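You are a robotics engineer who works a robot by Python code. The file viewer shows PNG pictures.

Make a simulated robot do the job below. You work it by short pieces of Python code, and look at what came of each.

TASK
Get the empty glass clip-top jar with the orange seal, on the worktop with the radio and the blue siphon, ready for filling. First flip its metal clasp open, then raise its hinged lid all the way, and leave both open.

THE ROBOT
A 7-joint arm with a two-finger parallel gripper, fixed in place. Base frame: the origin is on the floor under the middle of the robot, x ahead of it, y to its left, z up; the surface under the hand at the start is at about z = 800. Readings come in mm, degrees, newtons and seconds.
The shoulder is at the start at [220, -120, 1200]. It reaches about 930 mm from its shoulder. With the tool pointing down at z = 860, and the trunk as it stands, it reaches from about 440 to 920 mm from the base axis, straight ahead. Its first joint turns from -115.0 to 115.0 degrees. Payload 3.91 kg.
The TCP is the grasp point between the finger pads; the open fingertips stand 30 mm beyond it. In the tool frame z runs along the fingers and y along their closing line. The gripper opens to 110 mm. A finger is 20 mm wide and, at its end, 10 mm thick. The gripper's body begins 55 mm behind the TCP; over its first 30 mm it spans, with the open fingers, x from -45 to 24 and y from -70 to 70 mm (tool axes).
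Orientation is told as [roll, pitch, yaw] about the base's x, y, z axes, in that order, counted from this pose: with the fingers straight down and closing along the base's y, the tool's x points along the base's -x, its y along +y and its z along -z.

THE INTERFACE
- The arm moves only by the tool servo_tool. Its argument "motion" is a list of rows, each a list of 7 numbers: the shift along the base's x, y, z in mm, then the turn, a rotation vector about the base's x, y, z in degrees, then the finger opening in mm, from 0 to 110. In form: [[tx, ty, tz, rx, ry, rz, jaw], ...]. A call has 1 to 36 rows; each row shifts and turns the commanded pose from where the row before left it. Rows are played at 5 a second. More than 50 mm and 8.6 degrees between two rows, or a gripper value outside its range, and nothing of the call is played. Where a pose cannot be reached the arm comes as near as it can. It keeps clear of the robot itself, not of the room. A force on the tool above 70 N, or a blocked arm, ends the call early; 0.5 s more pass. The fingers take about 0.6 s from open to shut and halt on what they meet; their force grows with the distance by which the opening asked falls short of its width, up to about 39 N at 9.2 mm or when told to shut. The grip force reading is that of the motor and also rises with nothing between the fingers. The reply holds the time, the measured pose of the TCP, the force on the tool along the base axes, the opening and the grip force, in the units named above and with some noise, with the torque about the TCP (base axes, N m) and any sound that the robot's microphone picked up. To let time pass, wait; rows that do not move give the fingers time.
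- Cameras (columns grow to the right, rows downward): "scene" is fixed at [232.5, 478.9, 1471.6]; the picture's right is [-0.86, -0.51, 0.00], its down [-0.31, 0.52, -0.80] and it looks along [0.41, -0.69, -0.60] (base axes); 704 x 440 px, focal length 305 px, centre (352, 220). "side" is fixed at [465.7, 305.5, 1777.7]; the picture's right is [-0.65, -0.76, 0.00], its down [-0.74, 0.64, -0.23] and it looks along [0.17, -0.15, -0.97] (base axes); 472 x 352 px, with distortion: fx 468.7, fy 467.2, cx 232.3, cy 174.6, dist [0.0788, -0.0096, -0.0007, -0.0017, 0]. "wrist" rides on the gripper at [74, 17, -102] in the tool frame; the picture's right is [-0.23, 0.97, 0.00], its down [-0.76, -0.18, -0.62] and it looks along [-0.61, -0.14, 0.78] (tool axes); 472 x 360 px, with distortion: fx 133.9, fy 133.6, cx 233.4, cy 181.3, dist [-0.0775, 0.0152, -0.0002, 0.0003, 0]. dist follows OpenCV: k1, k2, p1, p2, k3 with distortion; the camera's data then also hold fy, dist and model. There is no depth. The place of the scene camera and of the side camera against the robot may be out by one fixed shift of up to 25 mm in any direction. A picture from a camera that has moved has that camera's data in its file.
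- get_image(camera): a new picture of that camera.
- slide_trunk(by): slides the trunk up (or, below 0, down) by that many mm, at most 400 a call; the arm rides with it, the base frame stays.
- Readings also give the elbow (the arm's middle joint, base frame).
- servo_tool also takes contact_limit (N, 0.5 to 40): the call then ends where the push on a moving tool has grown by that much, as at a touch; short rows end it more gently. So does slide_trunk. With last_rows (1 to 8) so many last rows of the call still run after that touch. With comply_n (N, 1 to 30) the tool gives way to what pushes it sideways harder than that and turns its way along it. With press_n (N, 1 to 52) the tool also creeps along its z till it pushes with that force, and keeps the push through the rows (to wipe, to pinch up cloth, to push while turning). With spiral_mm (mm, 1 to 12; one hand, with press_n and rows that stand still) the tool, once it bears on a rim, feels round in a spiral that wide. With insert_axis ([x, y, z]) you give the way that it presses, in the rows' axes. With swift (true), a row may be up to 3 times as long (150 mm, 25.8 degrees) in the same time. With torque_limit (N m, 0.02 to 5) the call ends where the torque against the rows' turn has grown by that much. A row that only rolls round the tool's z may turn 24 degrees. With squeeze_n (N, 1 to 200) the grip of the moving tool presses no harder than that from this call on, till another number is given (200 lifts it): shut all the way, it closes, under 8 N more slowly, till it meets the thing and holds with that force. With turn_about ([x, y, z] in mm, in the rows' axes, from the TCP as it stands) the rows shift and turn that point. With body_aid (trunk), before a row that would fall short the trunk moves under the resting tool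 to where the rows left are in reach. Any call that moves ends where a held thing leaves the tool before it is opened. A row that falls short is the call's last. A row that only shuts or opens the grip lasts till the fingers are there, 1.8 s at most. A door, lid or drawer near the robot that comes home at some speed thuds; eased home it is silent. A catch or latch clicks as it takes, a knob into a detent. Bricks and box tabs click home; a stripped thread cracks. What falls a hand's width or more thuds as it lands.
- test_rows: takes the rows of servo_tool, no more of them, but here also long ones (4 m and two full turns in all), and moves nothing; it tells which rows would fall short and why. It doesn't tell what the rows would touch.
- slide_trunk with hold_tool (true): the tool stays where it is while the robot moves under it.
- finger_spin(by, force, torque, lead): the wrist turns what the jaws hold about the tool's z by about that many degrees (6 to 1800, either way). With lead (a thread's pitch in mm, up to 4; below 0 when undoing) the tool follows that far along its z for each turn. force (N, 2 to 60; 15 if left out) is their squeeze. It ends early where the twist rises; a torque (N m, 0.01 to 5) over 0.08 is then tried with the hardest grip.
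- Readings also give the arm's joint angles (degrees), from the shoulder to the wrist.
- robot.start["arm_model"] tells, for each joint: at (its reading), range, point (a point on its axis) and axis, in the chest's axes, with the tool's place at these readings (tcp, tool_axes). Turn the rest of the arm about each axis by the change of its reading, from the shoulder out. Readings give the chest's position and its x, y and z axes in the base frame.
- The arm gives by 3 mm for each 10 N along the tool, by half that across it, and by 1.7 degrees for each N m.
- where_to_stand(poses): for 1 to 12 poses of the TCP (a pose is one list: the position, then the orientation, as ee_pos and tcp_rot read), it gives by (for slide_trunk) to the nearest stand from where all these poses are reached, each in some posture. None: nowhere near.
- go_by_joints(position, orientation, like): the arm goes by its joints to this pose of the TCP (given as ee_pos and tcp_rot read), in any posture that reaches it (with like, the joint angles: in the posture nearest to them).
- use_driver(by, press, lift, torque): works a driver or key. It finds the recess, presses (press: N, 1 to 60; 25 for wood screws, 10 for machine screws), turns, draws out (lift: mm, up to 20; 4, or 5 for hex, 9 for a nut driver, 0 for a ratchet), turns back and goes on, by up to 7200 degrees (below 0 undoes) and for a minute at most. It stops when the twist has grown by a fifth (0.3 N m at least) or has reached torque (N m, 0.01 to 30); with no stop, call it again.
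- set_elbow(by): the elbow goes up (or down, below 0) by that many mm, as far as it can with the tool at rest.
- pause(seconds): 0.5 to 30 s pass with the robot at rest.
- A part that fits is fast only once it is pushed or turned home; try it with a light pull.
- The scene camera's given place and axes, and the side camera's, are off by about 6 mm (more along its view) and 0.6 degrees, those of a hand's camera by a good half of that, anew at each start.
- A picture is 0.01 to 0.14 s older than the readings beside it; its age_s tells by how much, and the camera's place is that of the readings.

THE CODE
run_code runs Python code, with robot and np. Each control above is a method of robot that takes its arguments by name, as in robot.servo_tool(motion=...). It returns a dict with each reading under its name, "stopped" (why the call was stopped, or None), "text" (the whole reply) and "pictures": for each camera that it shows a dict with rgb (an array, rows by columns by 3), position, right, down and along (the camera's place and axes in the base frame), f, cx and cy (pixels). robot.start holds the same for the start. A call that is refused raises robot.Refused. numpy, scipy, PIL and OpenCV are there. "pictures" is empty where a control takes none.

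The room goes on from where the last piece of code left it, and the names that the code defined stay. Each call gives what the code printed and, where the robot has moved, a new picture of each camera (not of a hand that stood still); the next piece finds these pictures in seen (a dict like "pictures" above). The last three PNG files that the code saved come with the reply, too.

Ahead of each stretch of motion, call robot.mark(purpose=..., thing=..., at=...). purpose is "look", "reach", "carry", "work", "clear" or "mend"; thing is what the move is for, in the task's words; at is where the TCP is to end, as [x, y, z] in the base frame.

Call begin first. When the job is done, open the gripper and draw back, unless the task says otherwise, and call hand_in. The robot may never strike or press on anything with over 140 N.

Request:
begin()

```text
The code runs in /workdir/runs/start0.
clock: 0.0
ee_pos: [544.5, -83.7, 1206.4]
tcp_rot: [0.0, 0.0, 0.2]
ft_force: [-0.5, 0.0, -0.3]
torque: [0.01, 0.03, 0.0]
grip_width: 110.2
grip_force: 0.0
joint angles: [0.5, -0.9, 6.9, 127.4, 0.1, 53.5, 6.3]
elbow: [250.4, -115.9, 1581.8]
trunk travel left (down, up): [-775.0, 215.0]
chest position: [220.2, -1.2, 1199.8]
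chest axes: [[1.0, 0.0004, -0.0007], [-0.0004, 1.0, 0.0005], [0.0007, -0.0005, 1.0]]
at 0 s; pictures: scene, wrist, side
```

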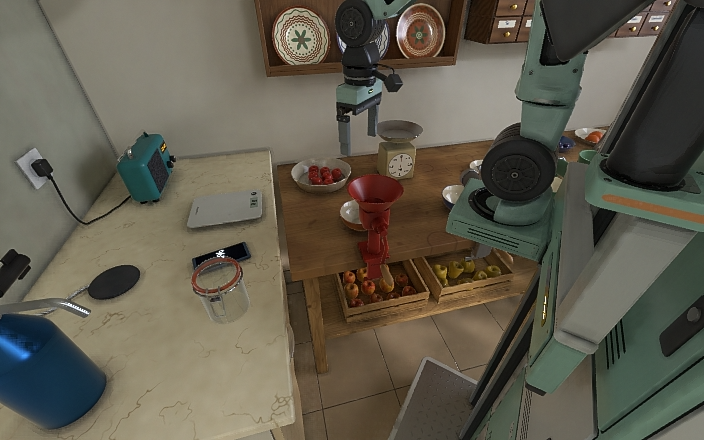

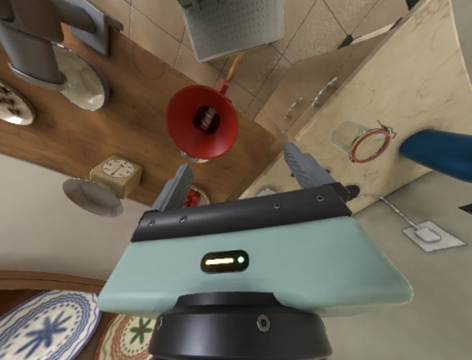

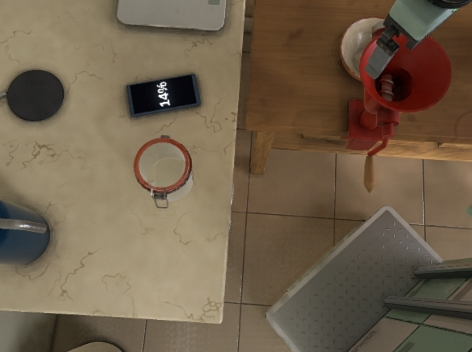

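```python
from PIL import Image
import cv2
print(robot.start.keys())
P=robot.start['pictures']
for k,v in P.items():
    print(k,{a:(b if a!='rgb' else b.shape) for a,b in v.items()})
def crop(p,box,s,name):
    im=Image.fromarray(np.asarray(p['rgb']).astype(np.uint8)).crop(box)
    im=im.resize((im.width*s,im.height*s),Image.BICUBIC); im.save(name)
crop(P['scene'],(175,235,275,335),9,'a.png')
crop(P['side'],(115,120,215,220),9,'b.png')
crop(P['wrist'],(320,100,420,180),9,'c.png')
print(robot.start['arm_model'])
```

```text
dict_keys(['stopped', 'text', 'clock', 'ee_pos', 'tcp_rot', 'ft_force', 'torque', 'grip_width', 'grip_force', 'joint angles', 'elbow', 'trunk travel left (down, up)', 'chest position', 'chest axes', 'pictures', 'arm_model'])
scene {'position': array([ 232.5,  478.9, 1471.6]), 'right': array([-0.8607, -0.5091,  0.    ]), 'down': array([-0.3072,  0.5193, -0.7975]), 'along': array([ 0.406 , -0.6864, -0.6034]), 'f': 304.9, 'cx': 352.0, 'cy': 220.0, 'age_s': 0.051, 'rgb': (440, 704, 3)}
wrist {'position': array([ 472.1,  -66.8, 1306.8]), 'right': array([2.268e-01, 9.740e-01, 5.000e-04]), 'down': array([ 0.7609, -0.1775,  0.6241]), 'along': array([ 0.6079, -0.1412, -0.7813]), 'f': 133.9, 'cx': 233.4, 'cy': 181.3, 'fy': 133.6, 'dist': array([-0.0775,  0.0152, -0.0002,  0.0003,  0.    ]), 'model': 'radial', 'age_s': 0.038, 'rgb': (360, 472, 3)}
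side {'position': array([ 465.7,  305.5, 1777.7]), 'right': array([-0.6529, -0.7574,  0.    ]), 'down': array([-0.7372,  0.6355, -0.2295]), 'along': array([ 0.1738, -0.1499, -0.9733]), 'f': 468.7, 'cx': 232.3, 'cy': 174.6, 'fy': 467.2, 'dist': array([ 0.0788, -0.0096, -0.0007, -0.0017,  0.    ]), 'model': 'radial', 'age_s': 0.024, 'rgb': (352, 472, 3)}
{'at': [0.47, -0.9, 6.87, 127.43, 0.13, 53.46, 6.28], 'range': [[-112.0, 112.0], [-18.0, 155.0], [-147.0, 147.0], [2.0, 147.0], [-164.0, 164.0], [-115.0, 115.0], [-172.0, 172.0]], 'point': [[-0.8, -119.5, -99.6], [-0.8, -119.4, 0.4], [-2.7, -119.4, 114.9], [30.7, -115.0, 382.6], [139.7, -102.9, 348.7], [323.5, -82.6, 211.9], [323.6, -82.6, 141.9]], 'axis': [[0.0007, -0.0005, -1.0], [0.0083, 1.0, -0.0005], [-0.0164, 0.0006, 0.9999], [-0.1113, 0.9938, -0.0024], [0.799, 0.0881, -0.5948], [-0.11, 0.9939, -0.0006], [0.0007, -0.0005, -1.0]], 'slides': [False, False, False, False, False, False, False], 'tcp': [323.7, -82.7, 6.9], 'tool_axes': [[-1.0, -0.0005, -0.0007], [-0.0005, 1.0, -0.0005], [0.0007, -0.0005, -1.0]]}
at 0 s; pictures: a.png, b.png, c.png
```

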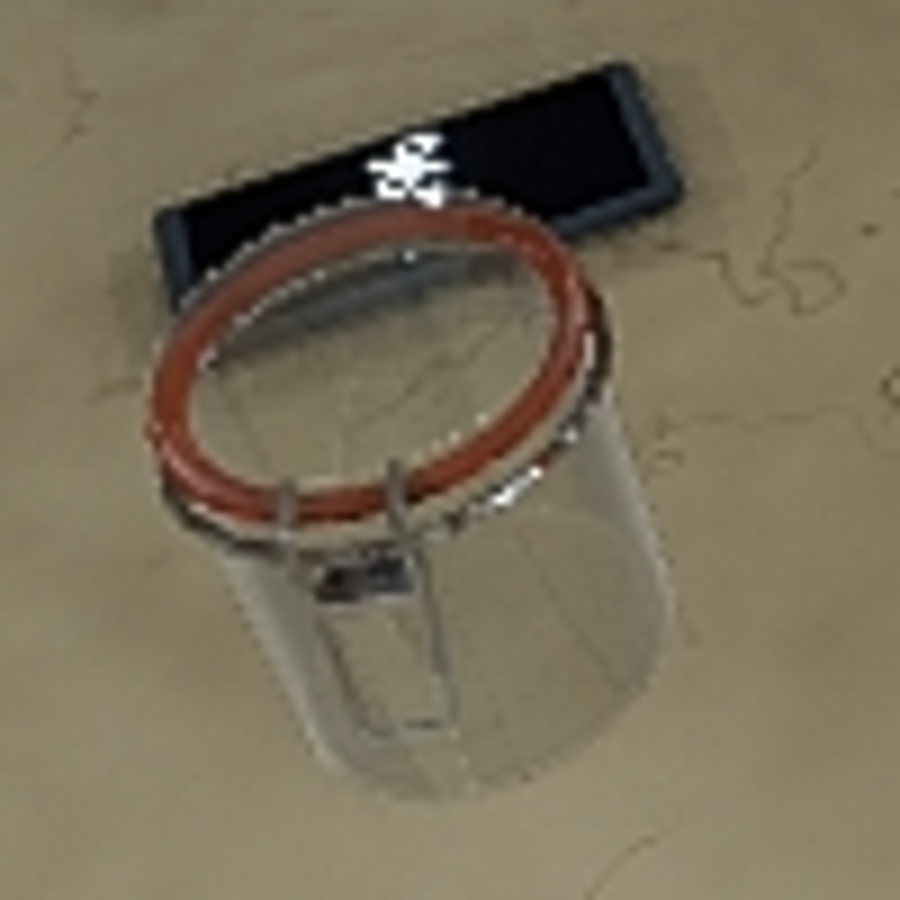

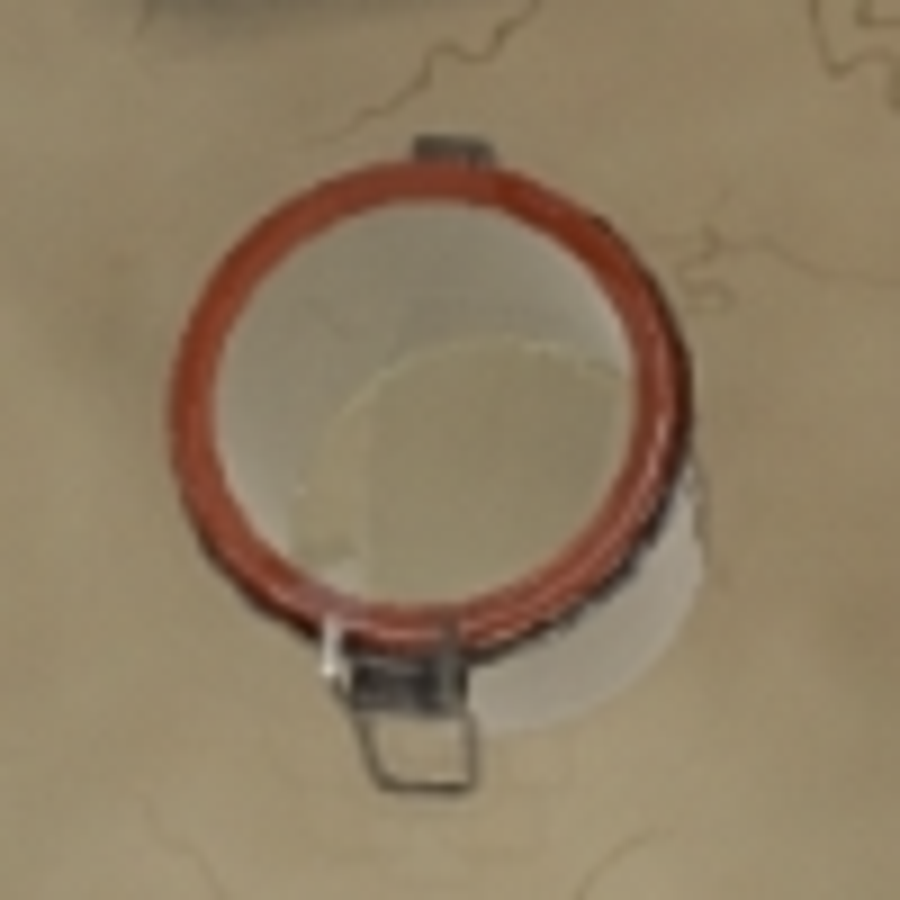

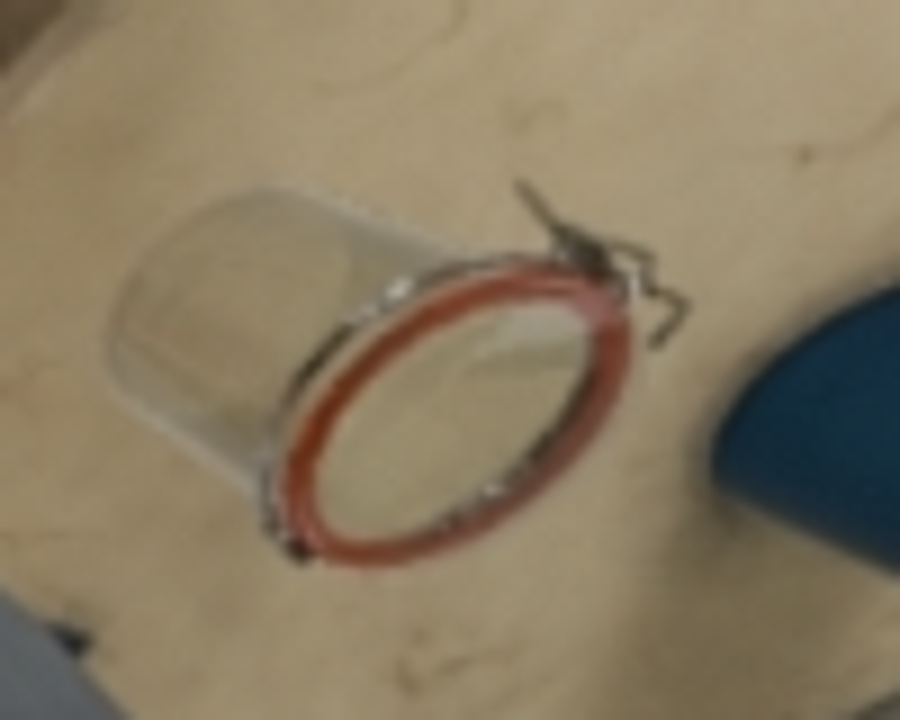

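```python
from scipy.optimize import least_squares
from scipy.spatial.transform import Rotation as Rot
np.set_printoptions(precision=2,suppress=True)
def KD(p):
    K=np.array([[p['f'],0,p['cx']],[0,p.get('fy',p['f']),p['cy']],[0,0,1.]])
    return K,np.array(p.get('dist',np.zeros(5)),float)
def RR(p): return np.array([p['right'],p['down'],p['along']],float)
def ray(p,u,v):
    K,D=KD(p)
    x=cv2.undistortPointsIter(np.array([[[u,v]]],float),K,D,None,None,(cv2.TERM_CRITERIA_COUNT|cv2.TERM_CRITERIA_EPS,100,1e-9))[0,0]
    d=RR(p).T@np.array([x[0],x[1],1]); return np.array(p['position'],float),d/np.linalg.norm(d)
def proj(p,X):
    X=np.atleast_2d(np.array(X,float)); K,D=KD(p)
    Xc=(X-p['position'])@RR(p).T
    return cv2.projectPoints(Xc,np.zeros(3),np.zeros(3),K,D)[0][:,0]
def tri(obs):
    A=np.zeros((3,3));b=np.zeros(3);rs=[]
    for p,u,v in obs:
        o,d=ray(p,u,v);M=np.eye(3)-np.outer(d,d);A+=M;b+=M@o;rs.append((o,M))
    X=np.linalg.solve(A,b)
    return X,[round(float(np.linalg.norm(M@(X-o))),1) for o,M in rs]
def onz(p,u,v,z):
    o,d=ray(p,u,v);return o+d*(z-o[2])/d[2]
def avg(cam,n=6):
    ims=[]
    for i in range(n):
        r=robot.get_image(camera=cam); p=r['pictures'][cam]; ims.append(p['rgb'].astype(float))
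    p=dict(p);p['rgb']=np.mean(ims,0);return p
def cp(box,s,x,y): return box[0]+(x+.5)/s-.5, box[1]+(y+.5)/s-.5
S0={k:avg(k) for k in ['scene','side','wrist']}
bs,bd,bw=(175,235),(115,120),(320,100)
pts={'centre':[(bs,372,360),(bd,425,402),(bw,452,417)],
'plate':[(bs,362,578),(bd,410,685),(bw,583,255)],
'leverend':[(bs,413,730),(bd,432,790),(bw,520,185)],
'hinge':[(bd,453,150),(bw,297,550)]}
for n,l in pts.items():
    obs=[]
    for b,x,y in l:
        k={bs:'scene',bd:'side',bw:'wrist'}[b]
        obs.append((P[k],*cp(b,9,x,y)))
    print(n,tri(obs))
    if len(obs)==3: print('   ',tri(obs[:2]),tri(obs[1:]),tri(obs[::2]))
crop(S0['scene'],(175,235,275,335),9,'a.png')
crop(S0['side'],(115,120,215,220),9,'b.png')
crop(S0['scene'],(0,100,352,440),3,'c.png')
```

```text
centre (array([690.75, 256.65, 998.74]), [9.3, 10.6, 11.1])
    (array([ 689.  ,  259.66, 1013.22]), [7.4, 7.4]) (array([696.47, 266.19, 980.88]), [6.4, 6.4]) (array([ 683.78,  250.11, 1002.91]), [7.7, 7.7])
plate (array([654.87, 292.74, 983.07]), [9.4, 10.2, 11.3])
    (array([ 652.47,  295.99, 1000.21]), [6.6, 6.6]) (array([658.71, 302.89, 964.75]), [6.1, 6.1]) (array([649.47, 285.85, 986.82]), [8.1, 8.1])
leverend (array([644.8 , 301.26, 946.67]), [9.3, 11.2, 9.8])
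    (array([641.45, 304.72, 965.01]), [7.7, 7.7]) (array([649.07, 312.57, 926.83]), [5.1, 5.1]) (array([639.71, 293.58, 950.93]), [6.5, 6.5])
hinge (array([734.11, 229.73, 982.1 ]), [4.9, 4.9])
at 0 s; pictures: a.png, b.png, c.png
```

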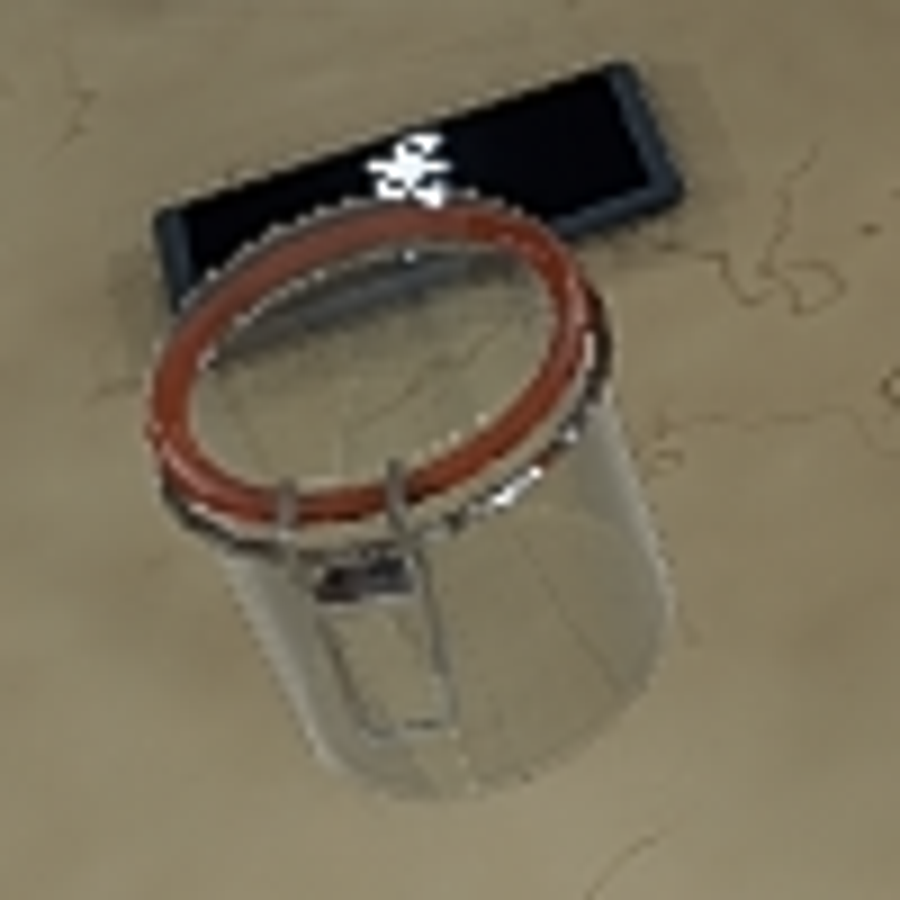

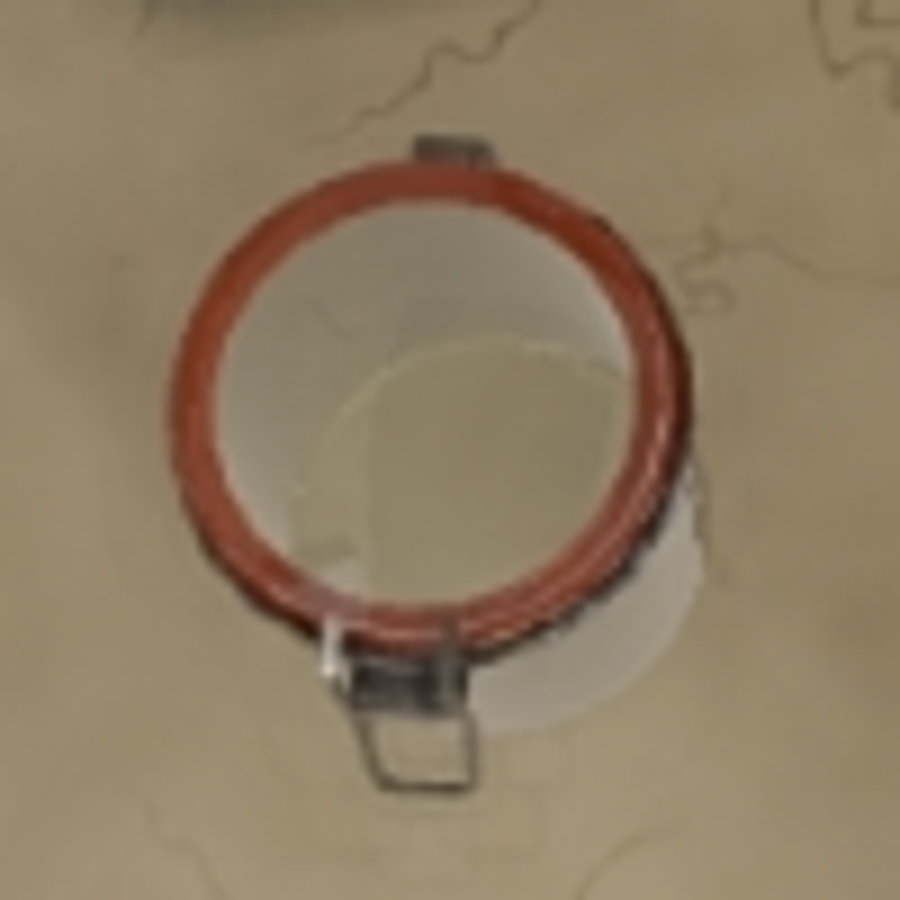

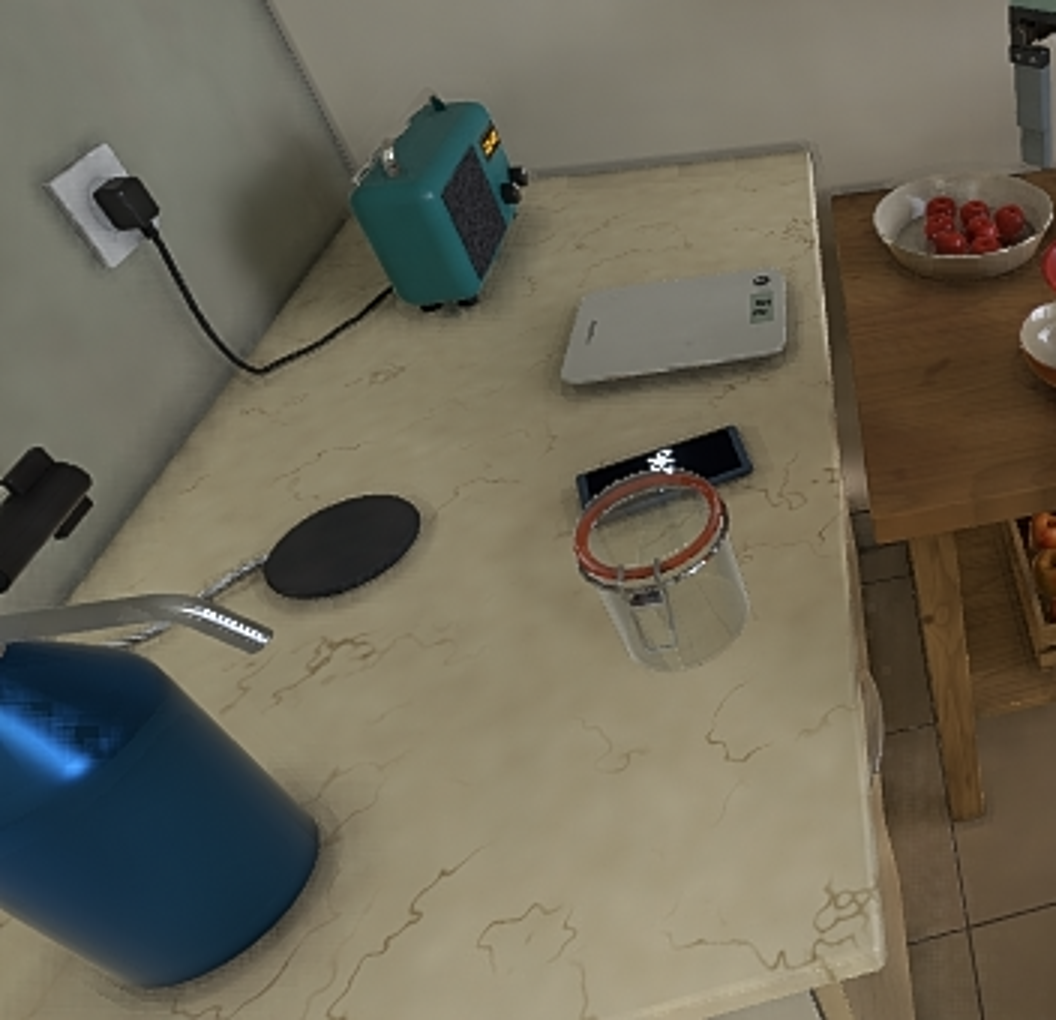

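```python
from PIL import ImageDraw
def over(p,box,s,name,pts=None,lines=None):
    im=Image.fromarray(np.clip(p['rgb'],0,255).astype(np.uint8)).crop(box)
    im=im.resize((im.width*s,im.height*s),Image.BICUBIC); d=ImageDraw.Draw(im)
    f=lambda X:[((u-box[0]+.5)*s-.5,(v-box[1]+.5)*s-.5) for u,v in proj(p,X)]
    if pts is not None:
        for x,y in f(pts): d.ellipse([x-3,y-3,x+3,y+3],fill=(255,0,255))
    for L in lines or []:
        d.line(f(L),fill=(0,255,0),width=1)
    im.save(name)
T=np.array([544.5,-83.7,1206.4])
def tipbox(T,s,w=110):
    return np.array([T+[a,s*(w/2+b),-30] for a,b in [(-10,0),(10,0),(10,10),(-10,10),(-10,0)]])
L=[tipbox(T,1),tipbox(T,-1)]
over(S0['scene'],(320,70,420,170),9,'a.png',[T],L)
over(S0['side'],(350,0,472,100),8,'b.png',[T],L)
over(S0['wrist'],(130,120,380,240),4,'c.png',[T],L)
```

```text
at 0 s; pictures: a.png, b.png, c.png
```

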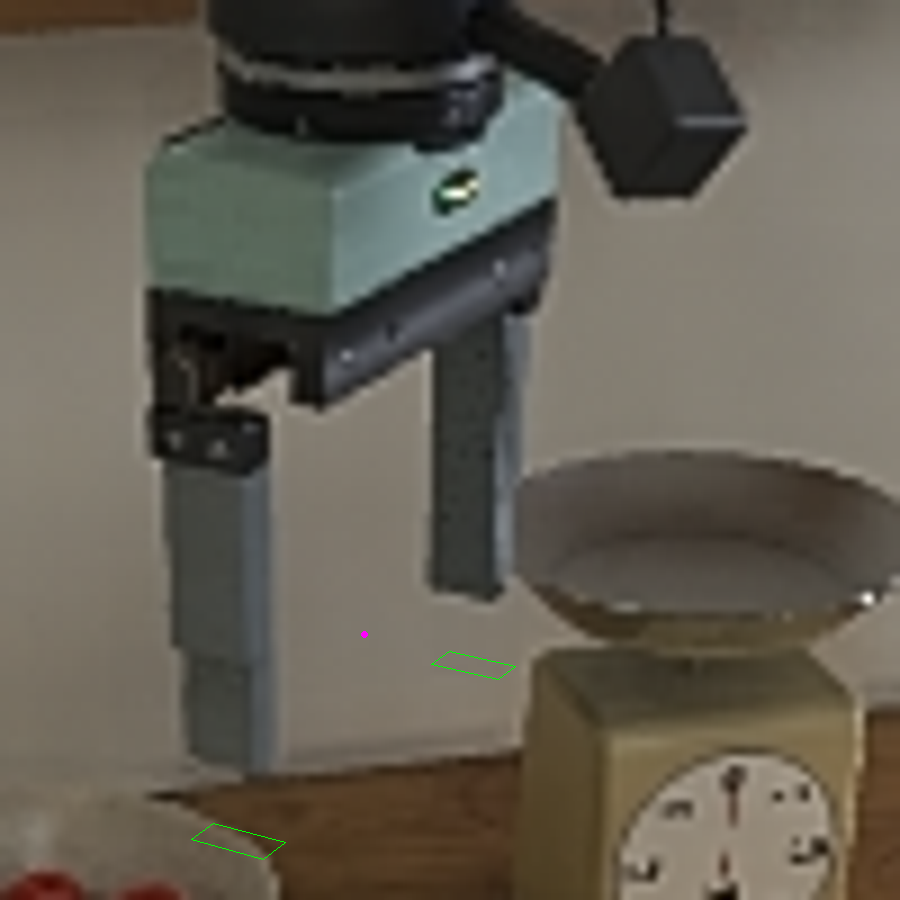

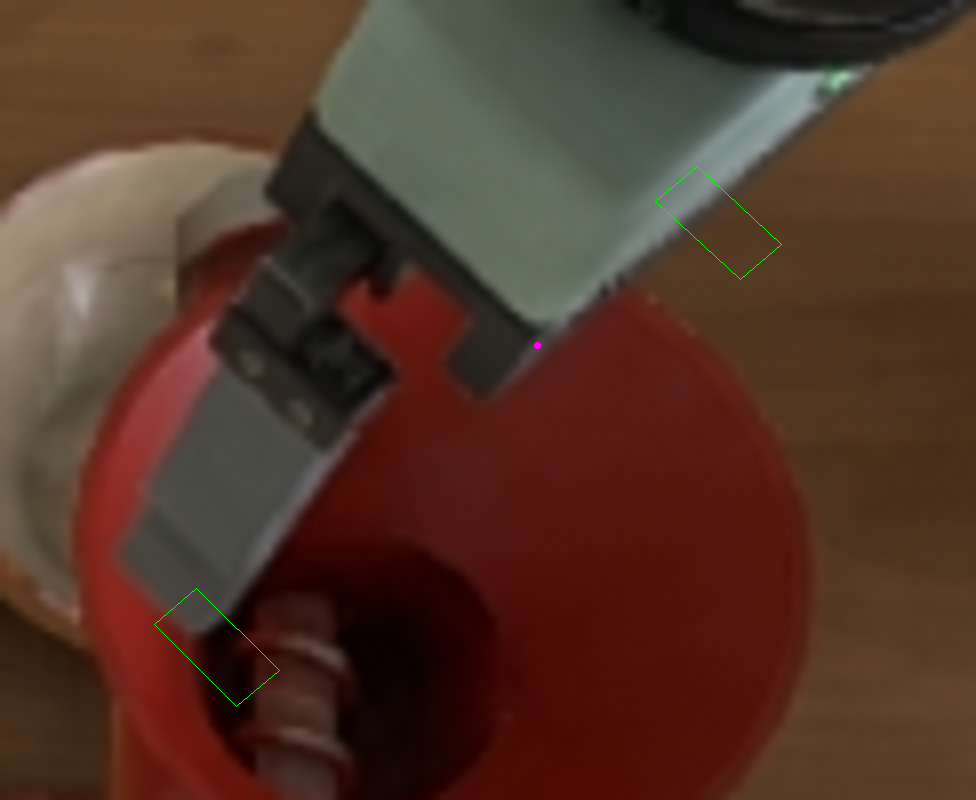

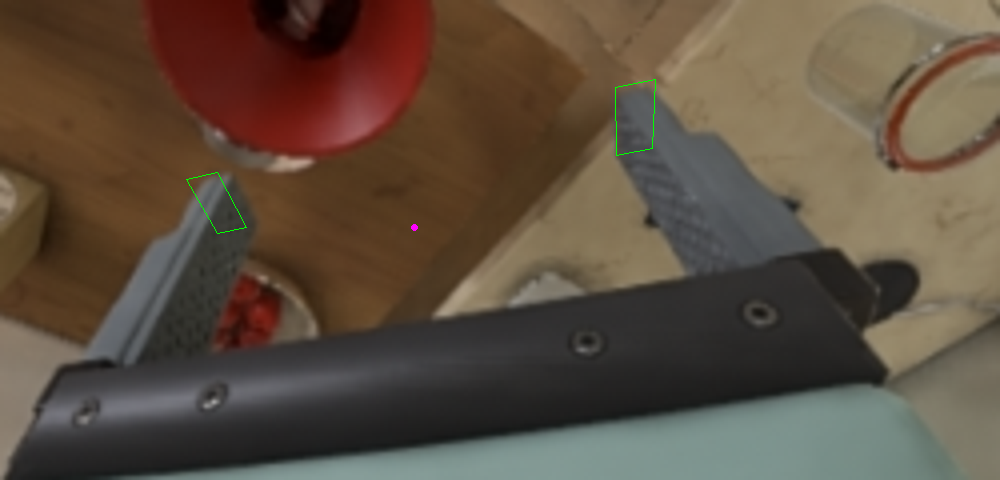

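```python
over(S0['scene'],(0,130,440,440),3,'a.png')
over(S0['side'],(0,0,472,352),3,'b.png')
over(S0['wrist'],(150,0,472,260),4,'c.png')
```

```text
at 0 s; pictures: a.png, b.png, c.png
```

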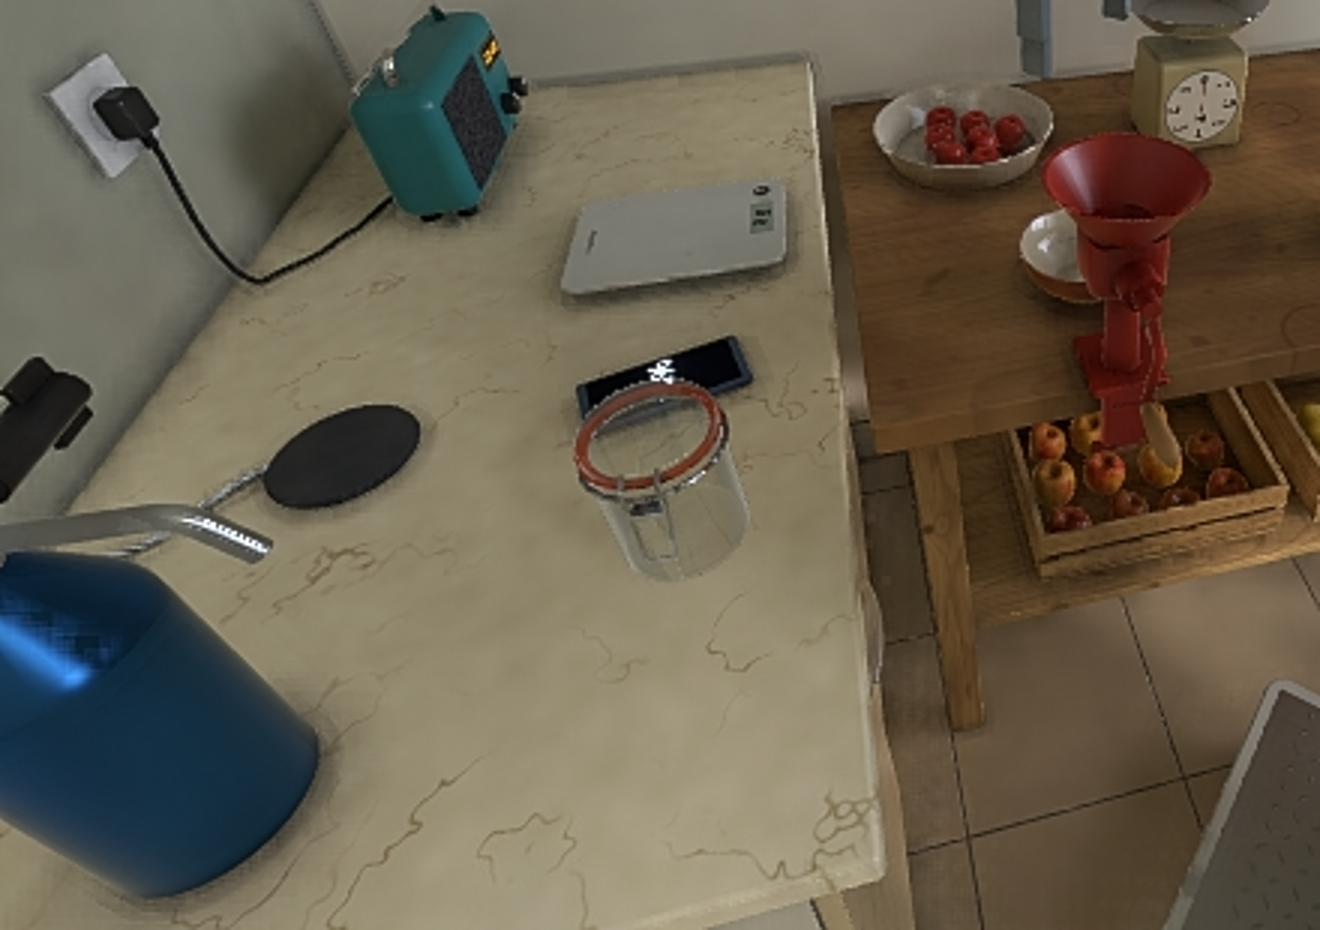

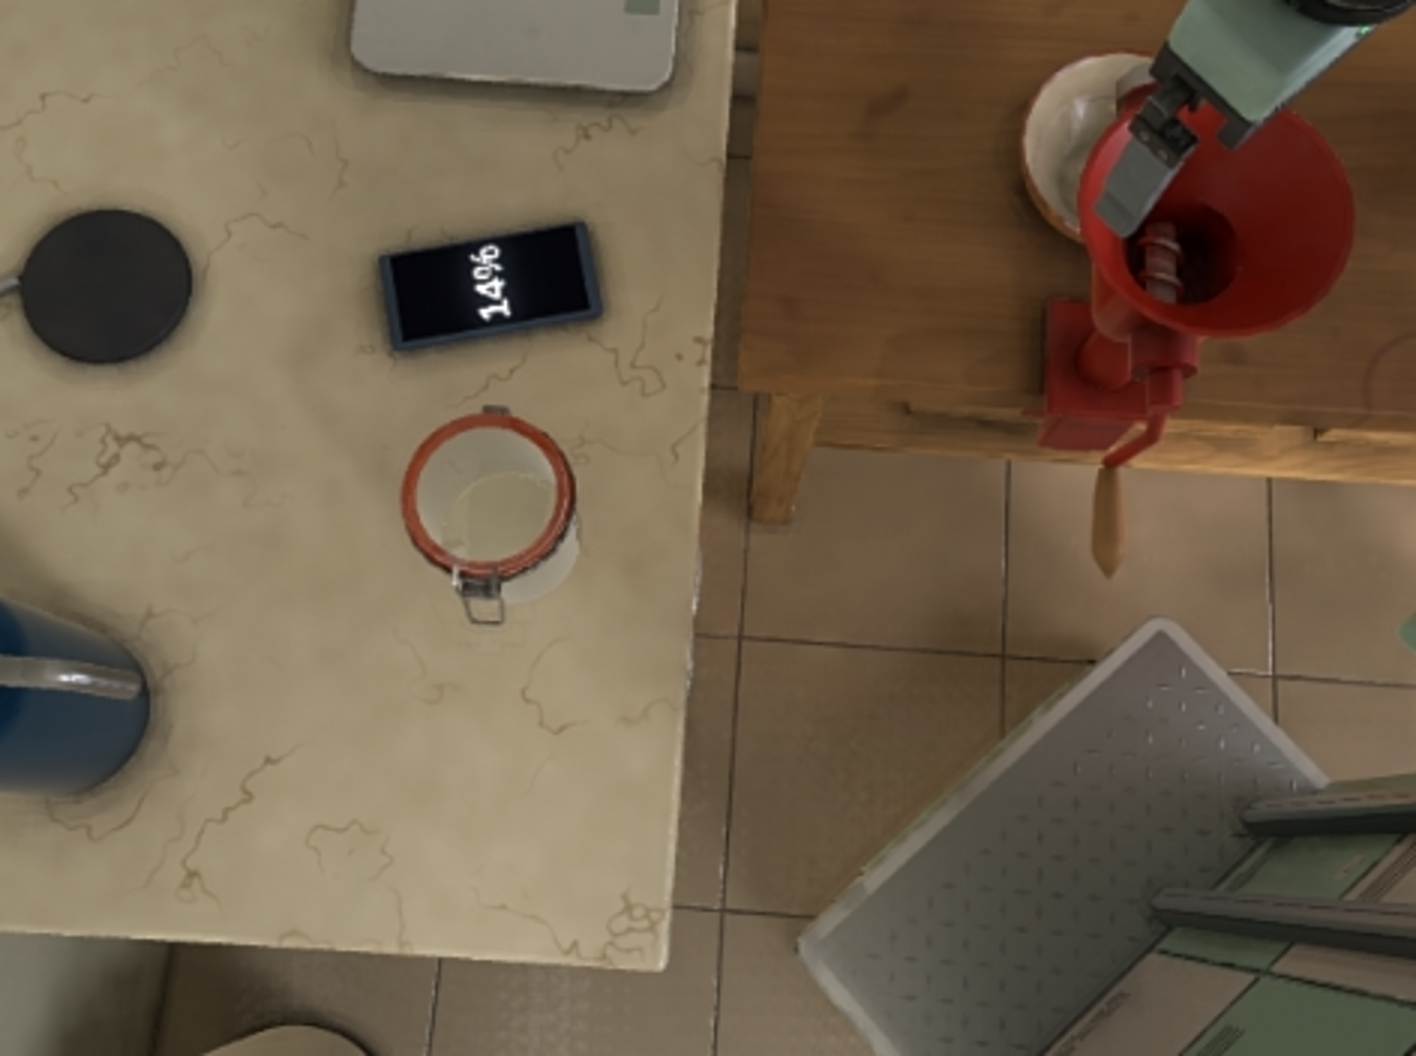

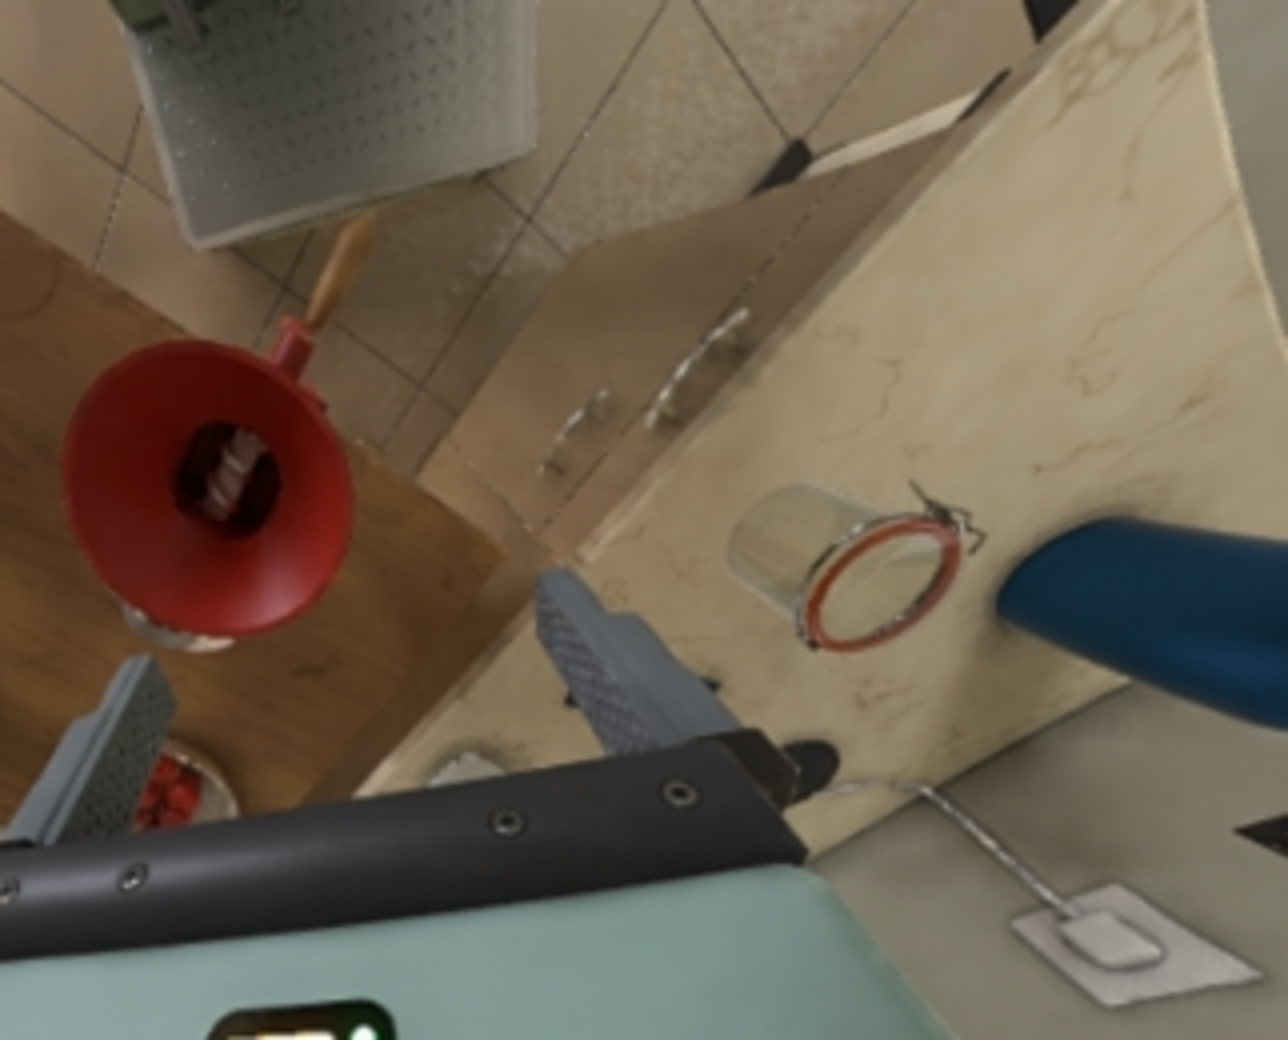

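```python
A_=lambda x,y:('scene',*cp((0,130),3,x,y))
B_=lambda x,y:('side',*cp((0,0),3,x,y))
C_=lambda x,y:('wrist',*cp((150,0),4,x,y))
a9=lambda x,y:('scene',*cp(bs,9,x,y)); b9=lambda x,y:('side',*cp(bd,9,x,y)); c9=lambda x,y:('wrist',*cp(bw,9,x,y))
feat={
'centre':([a9(372,360),b9(425,402),c9(452,417)],None),
'plate':([a9(362,578),b9(410,685),c9(583,255)],None),
'leverend':([a9(413,730),b9(432,790),c9(520,185)],None),
'hinge':([b9(453,150),c9(297,550)],None),
'w_vein1':([A_(445,783),B_(268,762),C_(1038,468)],None),
'w_vein2':([A_(708,650),B_(523,693)],None),
'w_vein3':([A_(733,671),B_(558,733),C_(897,365)],None),
'w_vein4':([A_(478,853),B_(307,843)],None),
'w_vein5':([A_(535,815),B_(357,822),C_(1068,372)],None),
'w_vein6':([A_(783,877),B_(566,950)],None),
'w_vein7':([A_(832,384),B_(703,353)],None),
'w_vein8':([A_(333,556),B_(120,440)],None),
'phone1':([A_(729,339),B_(575,227)],None),
'phone2':([A_(585,386),B_(390,260)],None),
'charger':([A_(343,454),B_(106,285)],None),
'funnel':([A_(1127,175),B_(1217,210),C_(208,488)],None),
'tablecorner':([A_(875,430),B_(740,390),C_(505,555)],None),
'basecorner':([A_(1280,682),B_(1162,617),C_(200,250)],None),
'spout':([A_(263,553),B_(140,686)],None),
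'f_tile':([A_(970,838),B_(741,637),C_(530,220)],None),
'f_tile2':([A_(1185,777),B_(1004,657),C_(425,388)],None),
'tipL':([('scene',*cp((320,70),9,220,765)),('side',*cp((350,0),8,157,596))],T+[0,64,-30]),
'tipR':([('scene',*cp((320,70),9,462,592))],T+[0,-55,-30]),
}
def adj(p,x):
    q=dict(p);R=Rot.from_rotvec(np.radians(x[3:6])).as_matrix()
    q['position']=np.array(p['position'])+x[:3]
    for k in['right','down','along']:q[k]=R@np.array(p[k])
    return q
names=list(feat)
X0=[tri([(P[k],u,v) for k,u,v in feat[n][0]])[0] if feat[n][1] is None else feat[n][1] for n in names]
def res(x,show=False):
    sh=x[18:21]
    cams={'scene':adj(P['scene'],x[0:6]),'side':adj(P['side'],x[6:12]),'wrist':adj(P['wrist'],x[12:18])}
    r=list((x[0:3]-sh)/4)+list((x[6:9]-sh)/4)+list(sh/14)+list(x[3:6]/.4)+list(x[9:12]/.4)+list(x[12:15]/2)+list(x[15:18]/.25)
    for i,n in enumerate(names):
        X=x[22+3*i:25+3*i]; e=[]
        for k,u,v in feat[n][0]: e+=list((proj(cams[k],X)[0]-[u,v])/.6)
        r+=e
        if feat[n][1] is not None:r+=list((X-feat[n][1])/1)
        if n[:2]=='w_':r.append((X[2]-x[21])/.3)
        if n[:2]=='f_':r.append(X[2]/2)
        if show:print(n,X,np.array(e)*.6)
    return np.array(r)
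s=least_squares(res,np.r_[np.zeros(21),890,np.ravel(X0)],loss='soft_l1')
res(s.x,True);print(s.x[:22])
CAL={'scene':s.x[:6],'side':s.x[6:12]}
```

```text
centre [686.53 261.74 992.31] [-0.2  -0.19  0.1   0.31 -0.19  0.1 ]
plate [650.21 298.35 977.06] [ 0.42  0.09 -0.14  0.11  0.1   0.51]
leverend [640.23 307.28 939.5 ] [-0.13  0.26  0.28 -0.24  0.16  0.08]
hinge [722.56 225.64 993.64] [-0.09 -0.32  0.1  -0.76]
w_vein1 [675.11 463.57 879.68] [-0.54  0.26  0.75 -0.43 -0.03 -0.17]
w_vein2 [604.05 320.37 879.64] [-0.34 -0.44  0.2   0.35]
w_vein3 [574.49 321.4  879.65] [ 1.28  0.   -1.9  -0.78  0.32 -0.49]
w_vein4 [620.79 475.88 879.69] [-0.1   0.35  0.24 -0.4 ]
w_vein5 [610.2  446.27 879.69] [0.16 0.37 0.14 0.04 0.04 1.08]
w_vein6 [466.03 397.2  879.64] [-3.14 -0.31  1.25  0.45]
w_vein7 [701.95  85.16 879.68] [ 0.16  0.31 -0.07 -0.17]
w_vein8 [904.32 411.04 879.67] [ 0.06 -0.02 -0.06  0.02]
phone1 [824.7   92.14 884.92] [-0.25  0.06  0.19 -0.02]
phone2 [886.84 201.86 886.54] [ 0.12 -0.03 -0.1   0.02]
charger [994.44 354.15 885.21] [ 0.28 -0.06 -0.26  0.07]
funnel [ 532.77 -153.34 1024.11] [ 0.29 -0.05  0.06  0.52  0.    2.19]
tablecorner [694.51  54.49 793.42] [-0.33  0.48  0.39 -4.95  0.61 -1.29]
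basecorner [ 311.16 -281.83  139.59] [-0.14 -0.04 -0.08  0.08 -0.33 -0.1 ]
spout [ 693.47  452.   1085.67] [ 0.63 -0.09 -0.93  0.17]
f_tile [625.46  88.11   0.14] [ -0.02  -0.11  -0.09   1.07 -25.43  41.54]
f_tile2 [ 392.98 -146.79    0.02] [ -0.19  -0.05  -0.34  -0.07 -32.95 -25.25]
tipL [ 544.55  -19.85 1176.22] [ 0.15 -0.41 -0.16  0.15]
tipR [ 544.25 -138.68 1176.07] [-0.18 -0.33]
[-11.32   2.62  -9.92   0.96  -0.29   0.27 -12.43  -3.04 -10.66   0.05
  -0.24  -0.32   1.05   0.51  14.63  -0.54   0.47   0.06 -11.5   -0.19
  -9.95 879.67]
at 0 s; pictures: none, as the robot has not moved
```

```python
for n in ['f_tile','f_tile2']: feat[n]=(feat[n][0][:2],None)
del feat['w_vein6'],feat['tablecorner'],feat['funnel']
names=list(feat)
X0=[tri([(P[k],u,v) for k,u,v in feat[n][0]])[0] if feat[n][1] is None else feat[n][1] for n in names]
s=least_squares(res,np.r_[np.zeros(21),890,np.ravel(X0)],loss='soft_l1')
res(s.x,True);print(s.x[:22])
CAL={'scene':s.x[:6],'side':s.x[6:12]}
sc,sd=adj(S0['scene'],CAL['scene']),adj(S0['side'],CAL['side'])
print('siphon base edge',onz(sd,*B_(150,700)[1:],s.x[21]),onz(sd,*B_(60,797)[1:],s.x[21]),onz(sc,*A_(318,750)[1:],s.x[21]),onz(sc,*A_(160,895)[1:],s.x[21]),onz(sc,*A_(260,840)[1:],s.x[21]))
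print('worktop corner',onz(sd,*B_(665,968)[1:],s.x[21]),onz(sd,*B_(735,10)[1:],s.x[21]))
```

```text
centre [684.62 258.51 991.64] [-0.16 -0.02  0.23  0.32 -0.1   0.49]
plate [648.59 294.64 976.48] [ 0.41  0.17 -0.08  0.06  0.15  0.71]
leverend [638.44 303.32 939.69] [-0.17  0.26  0.33 -0.22  0.15  0.1 ]
hinge [720.59 223.02 992.4 ] [-0.05 -0.16  0.05 -0.27]
w_vein1 [672.34 458.11 880.84] [-0.87  0.07  0.57 -0.33 -0.13 -0.61]
w_vein2 [602.4  315.9  880.81] [-0.41 -0.53  0.23  0.41]
w_vein3 [573.57 317.33 880.82] [ 0.86 -0.01 -2.22 -0.73  0.22 -0.66]
w_vein4 [618.13 469.95 880.84] [-0.18  0.15  0.28 -0.18]
w_vein5 [607.97 440.61 880.85] [ 0.04  0.13  0.13  0.15 -0.01  0.45]
w_vein7 [700.54  82.74 880.85] [ 0.09  0.47 -0.01 -0.22]
w_vein8 [899.12 406.44 880.83] [-0.02 -0.11 -0.    0.07]
phone1 [821.68  90.4  887.13] [-0.35  0.08  0.26 -0.02]
phone2 [882.88 199.26 888.14] [ 0.04 -0.01 -0.03  0.01]
charger [988.87 350.38 886.1 ] [ 0.22 -0.04 -0.2   0.06]
basecorner [ 313.8  -284.32  153.78] [-0.29 -0.1  -0.17  0.22 -3.07 -0.15]
spout [ 690.96  447.78 1083.64] [ 0.62 -0.09 -0.92  0.17]
f_tile [627.25  77.04  -0.14] [-0.03 -0.24 -0.04  0.22]
f_tile2 [ 393.68 -157.3     0.18] [ 0.12  0.3  -0.01 -0.29]
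tipL [ 544.66  -19.8  1176.19] [-0.03 -0.36  0.    0.2 ]
tipR [ 544.4  -138.67 1176.2 ] [-0.06 -0.18]
[ -9.96  -0.52 -15.27   0.6   -0.28   0.39 -11.87  -2.59 -17.86  -0.29
  -0.2   -0.15  -0.05   0.29   3.86  -0.03   0.21  -0.03 -10.54  -1.49
 -16.06 880.83]
siphon base edge [750.17 490.24 880.83] [737.12 563.87 880.83] [757.95 486.33 880.83] [749.85 572.39 880.83] [732.75 530.15 880.83]
worktop corner [421.21 354.9  880.83] [ 876.73 -100.11  880.83]
at 0 s; pictures: none, as the robot has not moved
```

```python
R0=np.diag([-1.,1,-1]); Z=np.array([0,0,1.])
C=np.array([684.6,258.5,0]); AZ=135.7
def setframe(c,az):
    global C,AZ,U,V
    C=np.array([c[0],c[1],0.]);AZ=az
    U=np.array([np.cos(np.radians(az)),np.sin(np.radians(az)),0]);V=np.cross(U,Z)
setframe(C,AZ)
def W(u,v,z): return C+u*U+v*V+z*Z
def J(X): X=np.array(X,float)-C; return np.array([X@U,X@V,X@Z]).T
def Rt(t):
    t=np.radians(t); z=-np.cos(t)*U-np.sin(t)*Z; x=np.sin(t)*U-np.cos(t)*Z
    return np.column_stack([x,np.cross(z,x),z])
def rpy(R): return Rot.from_matrix(R@R0.T).as_euler('xyz',degrees=True)
def Rof(e): return Rot.from_euler('xyz',e,degrees=True).as_matrix()@R0
def rows(p0,Ra,poses):
    out=[]
    for p,R,j in poses:
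        out.append([*map(float,p-p0),*map(float,np.degrees(Rot.from_matrix(R@Ra.T).as_rotvec())),float(j)]);p0,Ra=p,R
    return out
def slerp(Ra,Rb,s): return Rot.from_rotvec(s*Rot.from_matrix(Rb@Ra.T).as_rotvec()).as_matrix()@Ra
def show(r):
    R=Rof(r['tcp_rot']);z=R[:,2]
    print('stop',r['stopped'],'| tcp',J(r['ee_pos']),'tip',J(np.array(r['ee_pos'])+30*z),'t %.1f'%np.degrees(np.arctan2(-z[2],-z@U)),'F(u,v,z)',np.array([np.dot(r['ft_force'],a) for a in(U,V,Z)]),'Tq',np.array([np.dot(r['torque'],a) for a in(U,V,Z)]),'grip',r['grip_width'],r['grip_force'])
    for l in r['text'].split('\n'):
        if any(w in l.lower() for w in['sound','click','thud','short','heard']):print('   ',l)
p0=np.array(robot.start['ee_pos']);Ra=Rof(robot.start['tcp_rot'])
t0=25
G=W(61,0,949)  # point on the lever
grasp=G-23*Rt(t0)[:,2]; pre=grasp-60*Rt(t0)[:,2]
piv=W(51,0,977)
def about(p,R,piv,a):
    Q=Rot.from_rotvec(-V*np.radians(a)).as_matrix()
    return piv+Q@(p-piv),Q@R
print(J(about(grasp,Rt(t0),piv,90)[0]), np.allclose(about(grasp,Rt(t0),piv,90)[1],Rt(t0+90)))
poses=[(pre,Rt(t0),50),(grasp,Rt(t0),50)]+[(*about(grasp,Rt(t0),piv,a),50) for a in range(20,121,20)]
print(robot.test_rows(motion=rows(p0,Ra,poses))['text'])
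print(robot.where_to_stand(poses=[[*map(float,p),*map(float,rpy(R))] for p,R,j in poses])['text'])
print(pre,rpy(Rt(t0)))
```

```text
[ 32.72   0.   946.15] False
would fall short: row 6, 7, 8 (row 6: the arm would meet the robot's body; short by 12.0 mm and 18.0 degrees; the last pose is in reach with the trunk moved by -150.0 mm; with body_aid the robot looks for a place from which the rows are in reach)
by: -300.0
[587.11 353.64 984.08] [ -0.  -65.  -44.3]
at 0 s; pictures: scene, wrist, side
```

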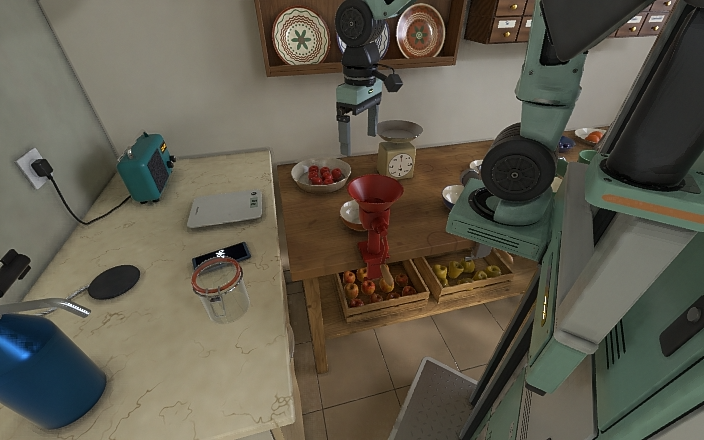

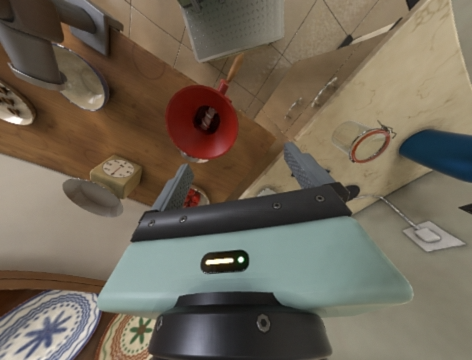

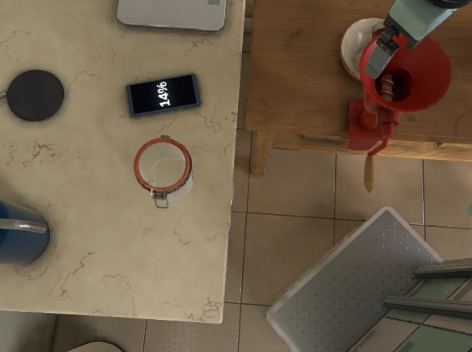

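```python
def about(p,R,piv,a):
    Q=Rot.from_rotvec(V*np.radians(a)).as_matrix()
    return piv+Q@(p-piv),Q@R
print(J(about(grasp,Rt(t0),piv,90)[0]), np.allclose(about(grasp,Rt(t0),piv,90)[1],Rt(t0+90)))
poses=[(pre,Rt(t0),50),(grasp,Rt(t0),50)]+[(*about(grasp,Rt(t0),piv,a),50) for a in range(20,121,20)]
print(robot.test_rows(motion=rows(p0,Ra,poses))['text'])
print(robot.where_to_stand(poses=[[*map(float,p),*map(float,rpy(R))] for p,R,j in poses])['text'])
hinge=W(-52,0,992)
for tl in (30,50,70):
    g=W(0,0,1000)-22*Rt(tl)[:,2]
    ps=[(g,Rt(tl),110)]+[(*about(g,Rt(tl),hinge,a),100) for a in range(20,121,20)]
    print(tl,robot.test_rows(motion=rows(p0,Ra,poses[:6]+ps))['text'])
```

```text
[  69.28    0.   1007.85] True
every row is in reach
by: 0.0
30 every row is in reach
50 every row is in reach
70 would fall short: row 13 (row 13: joint 6 at its end (1 is at the shoulder); short by 6.0 mm and 7.0 degrees; the last pose is in reach with the trunk moved by -50.0 mm; with body_aid the robot looks for a place from which the rows are in reach)
at 0 s; pictures: scene, wrist, side
```

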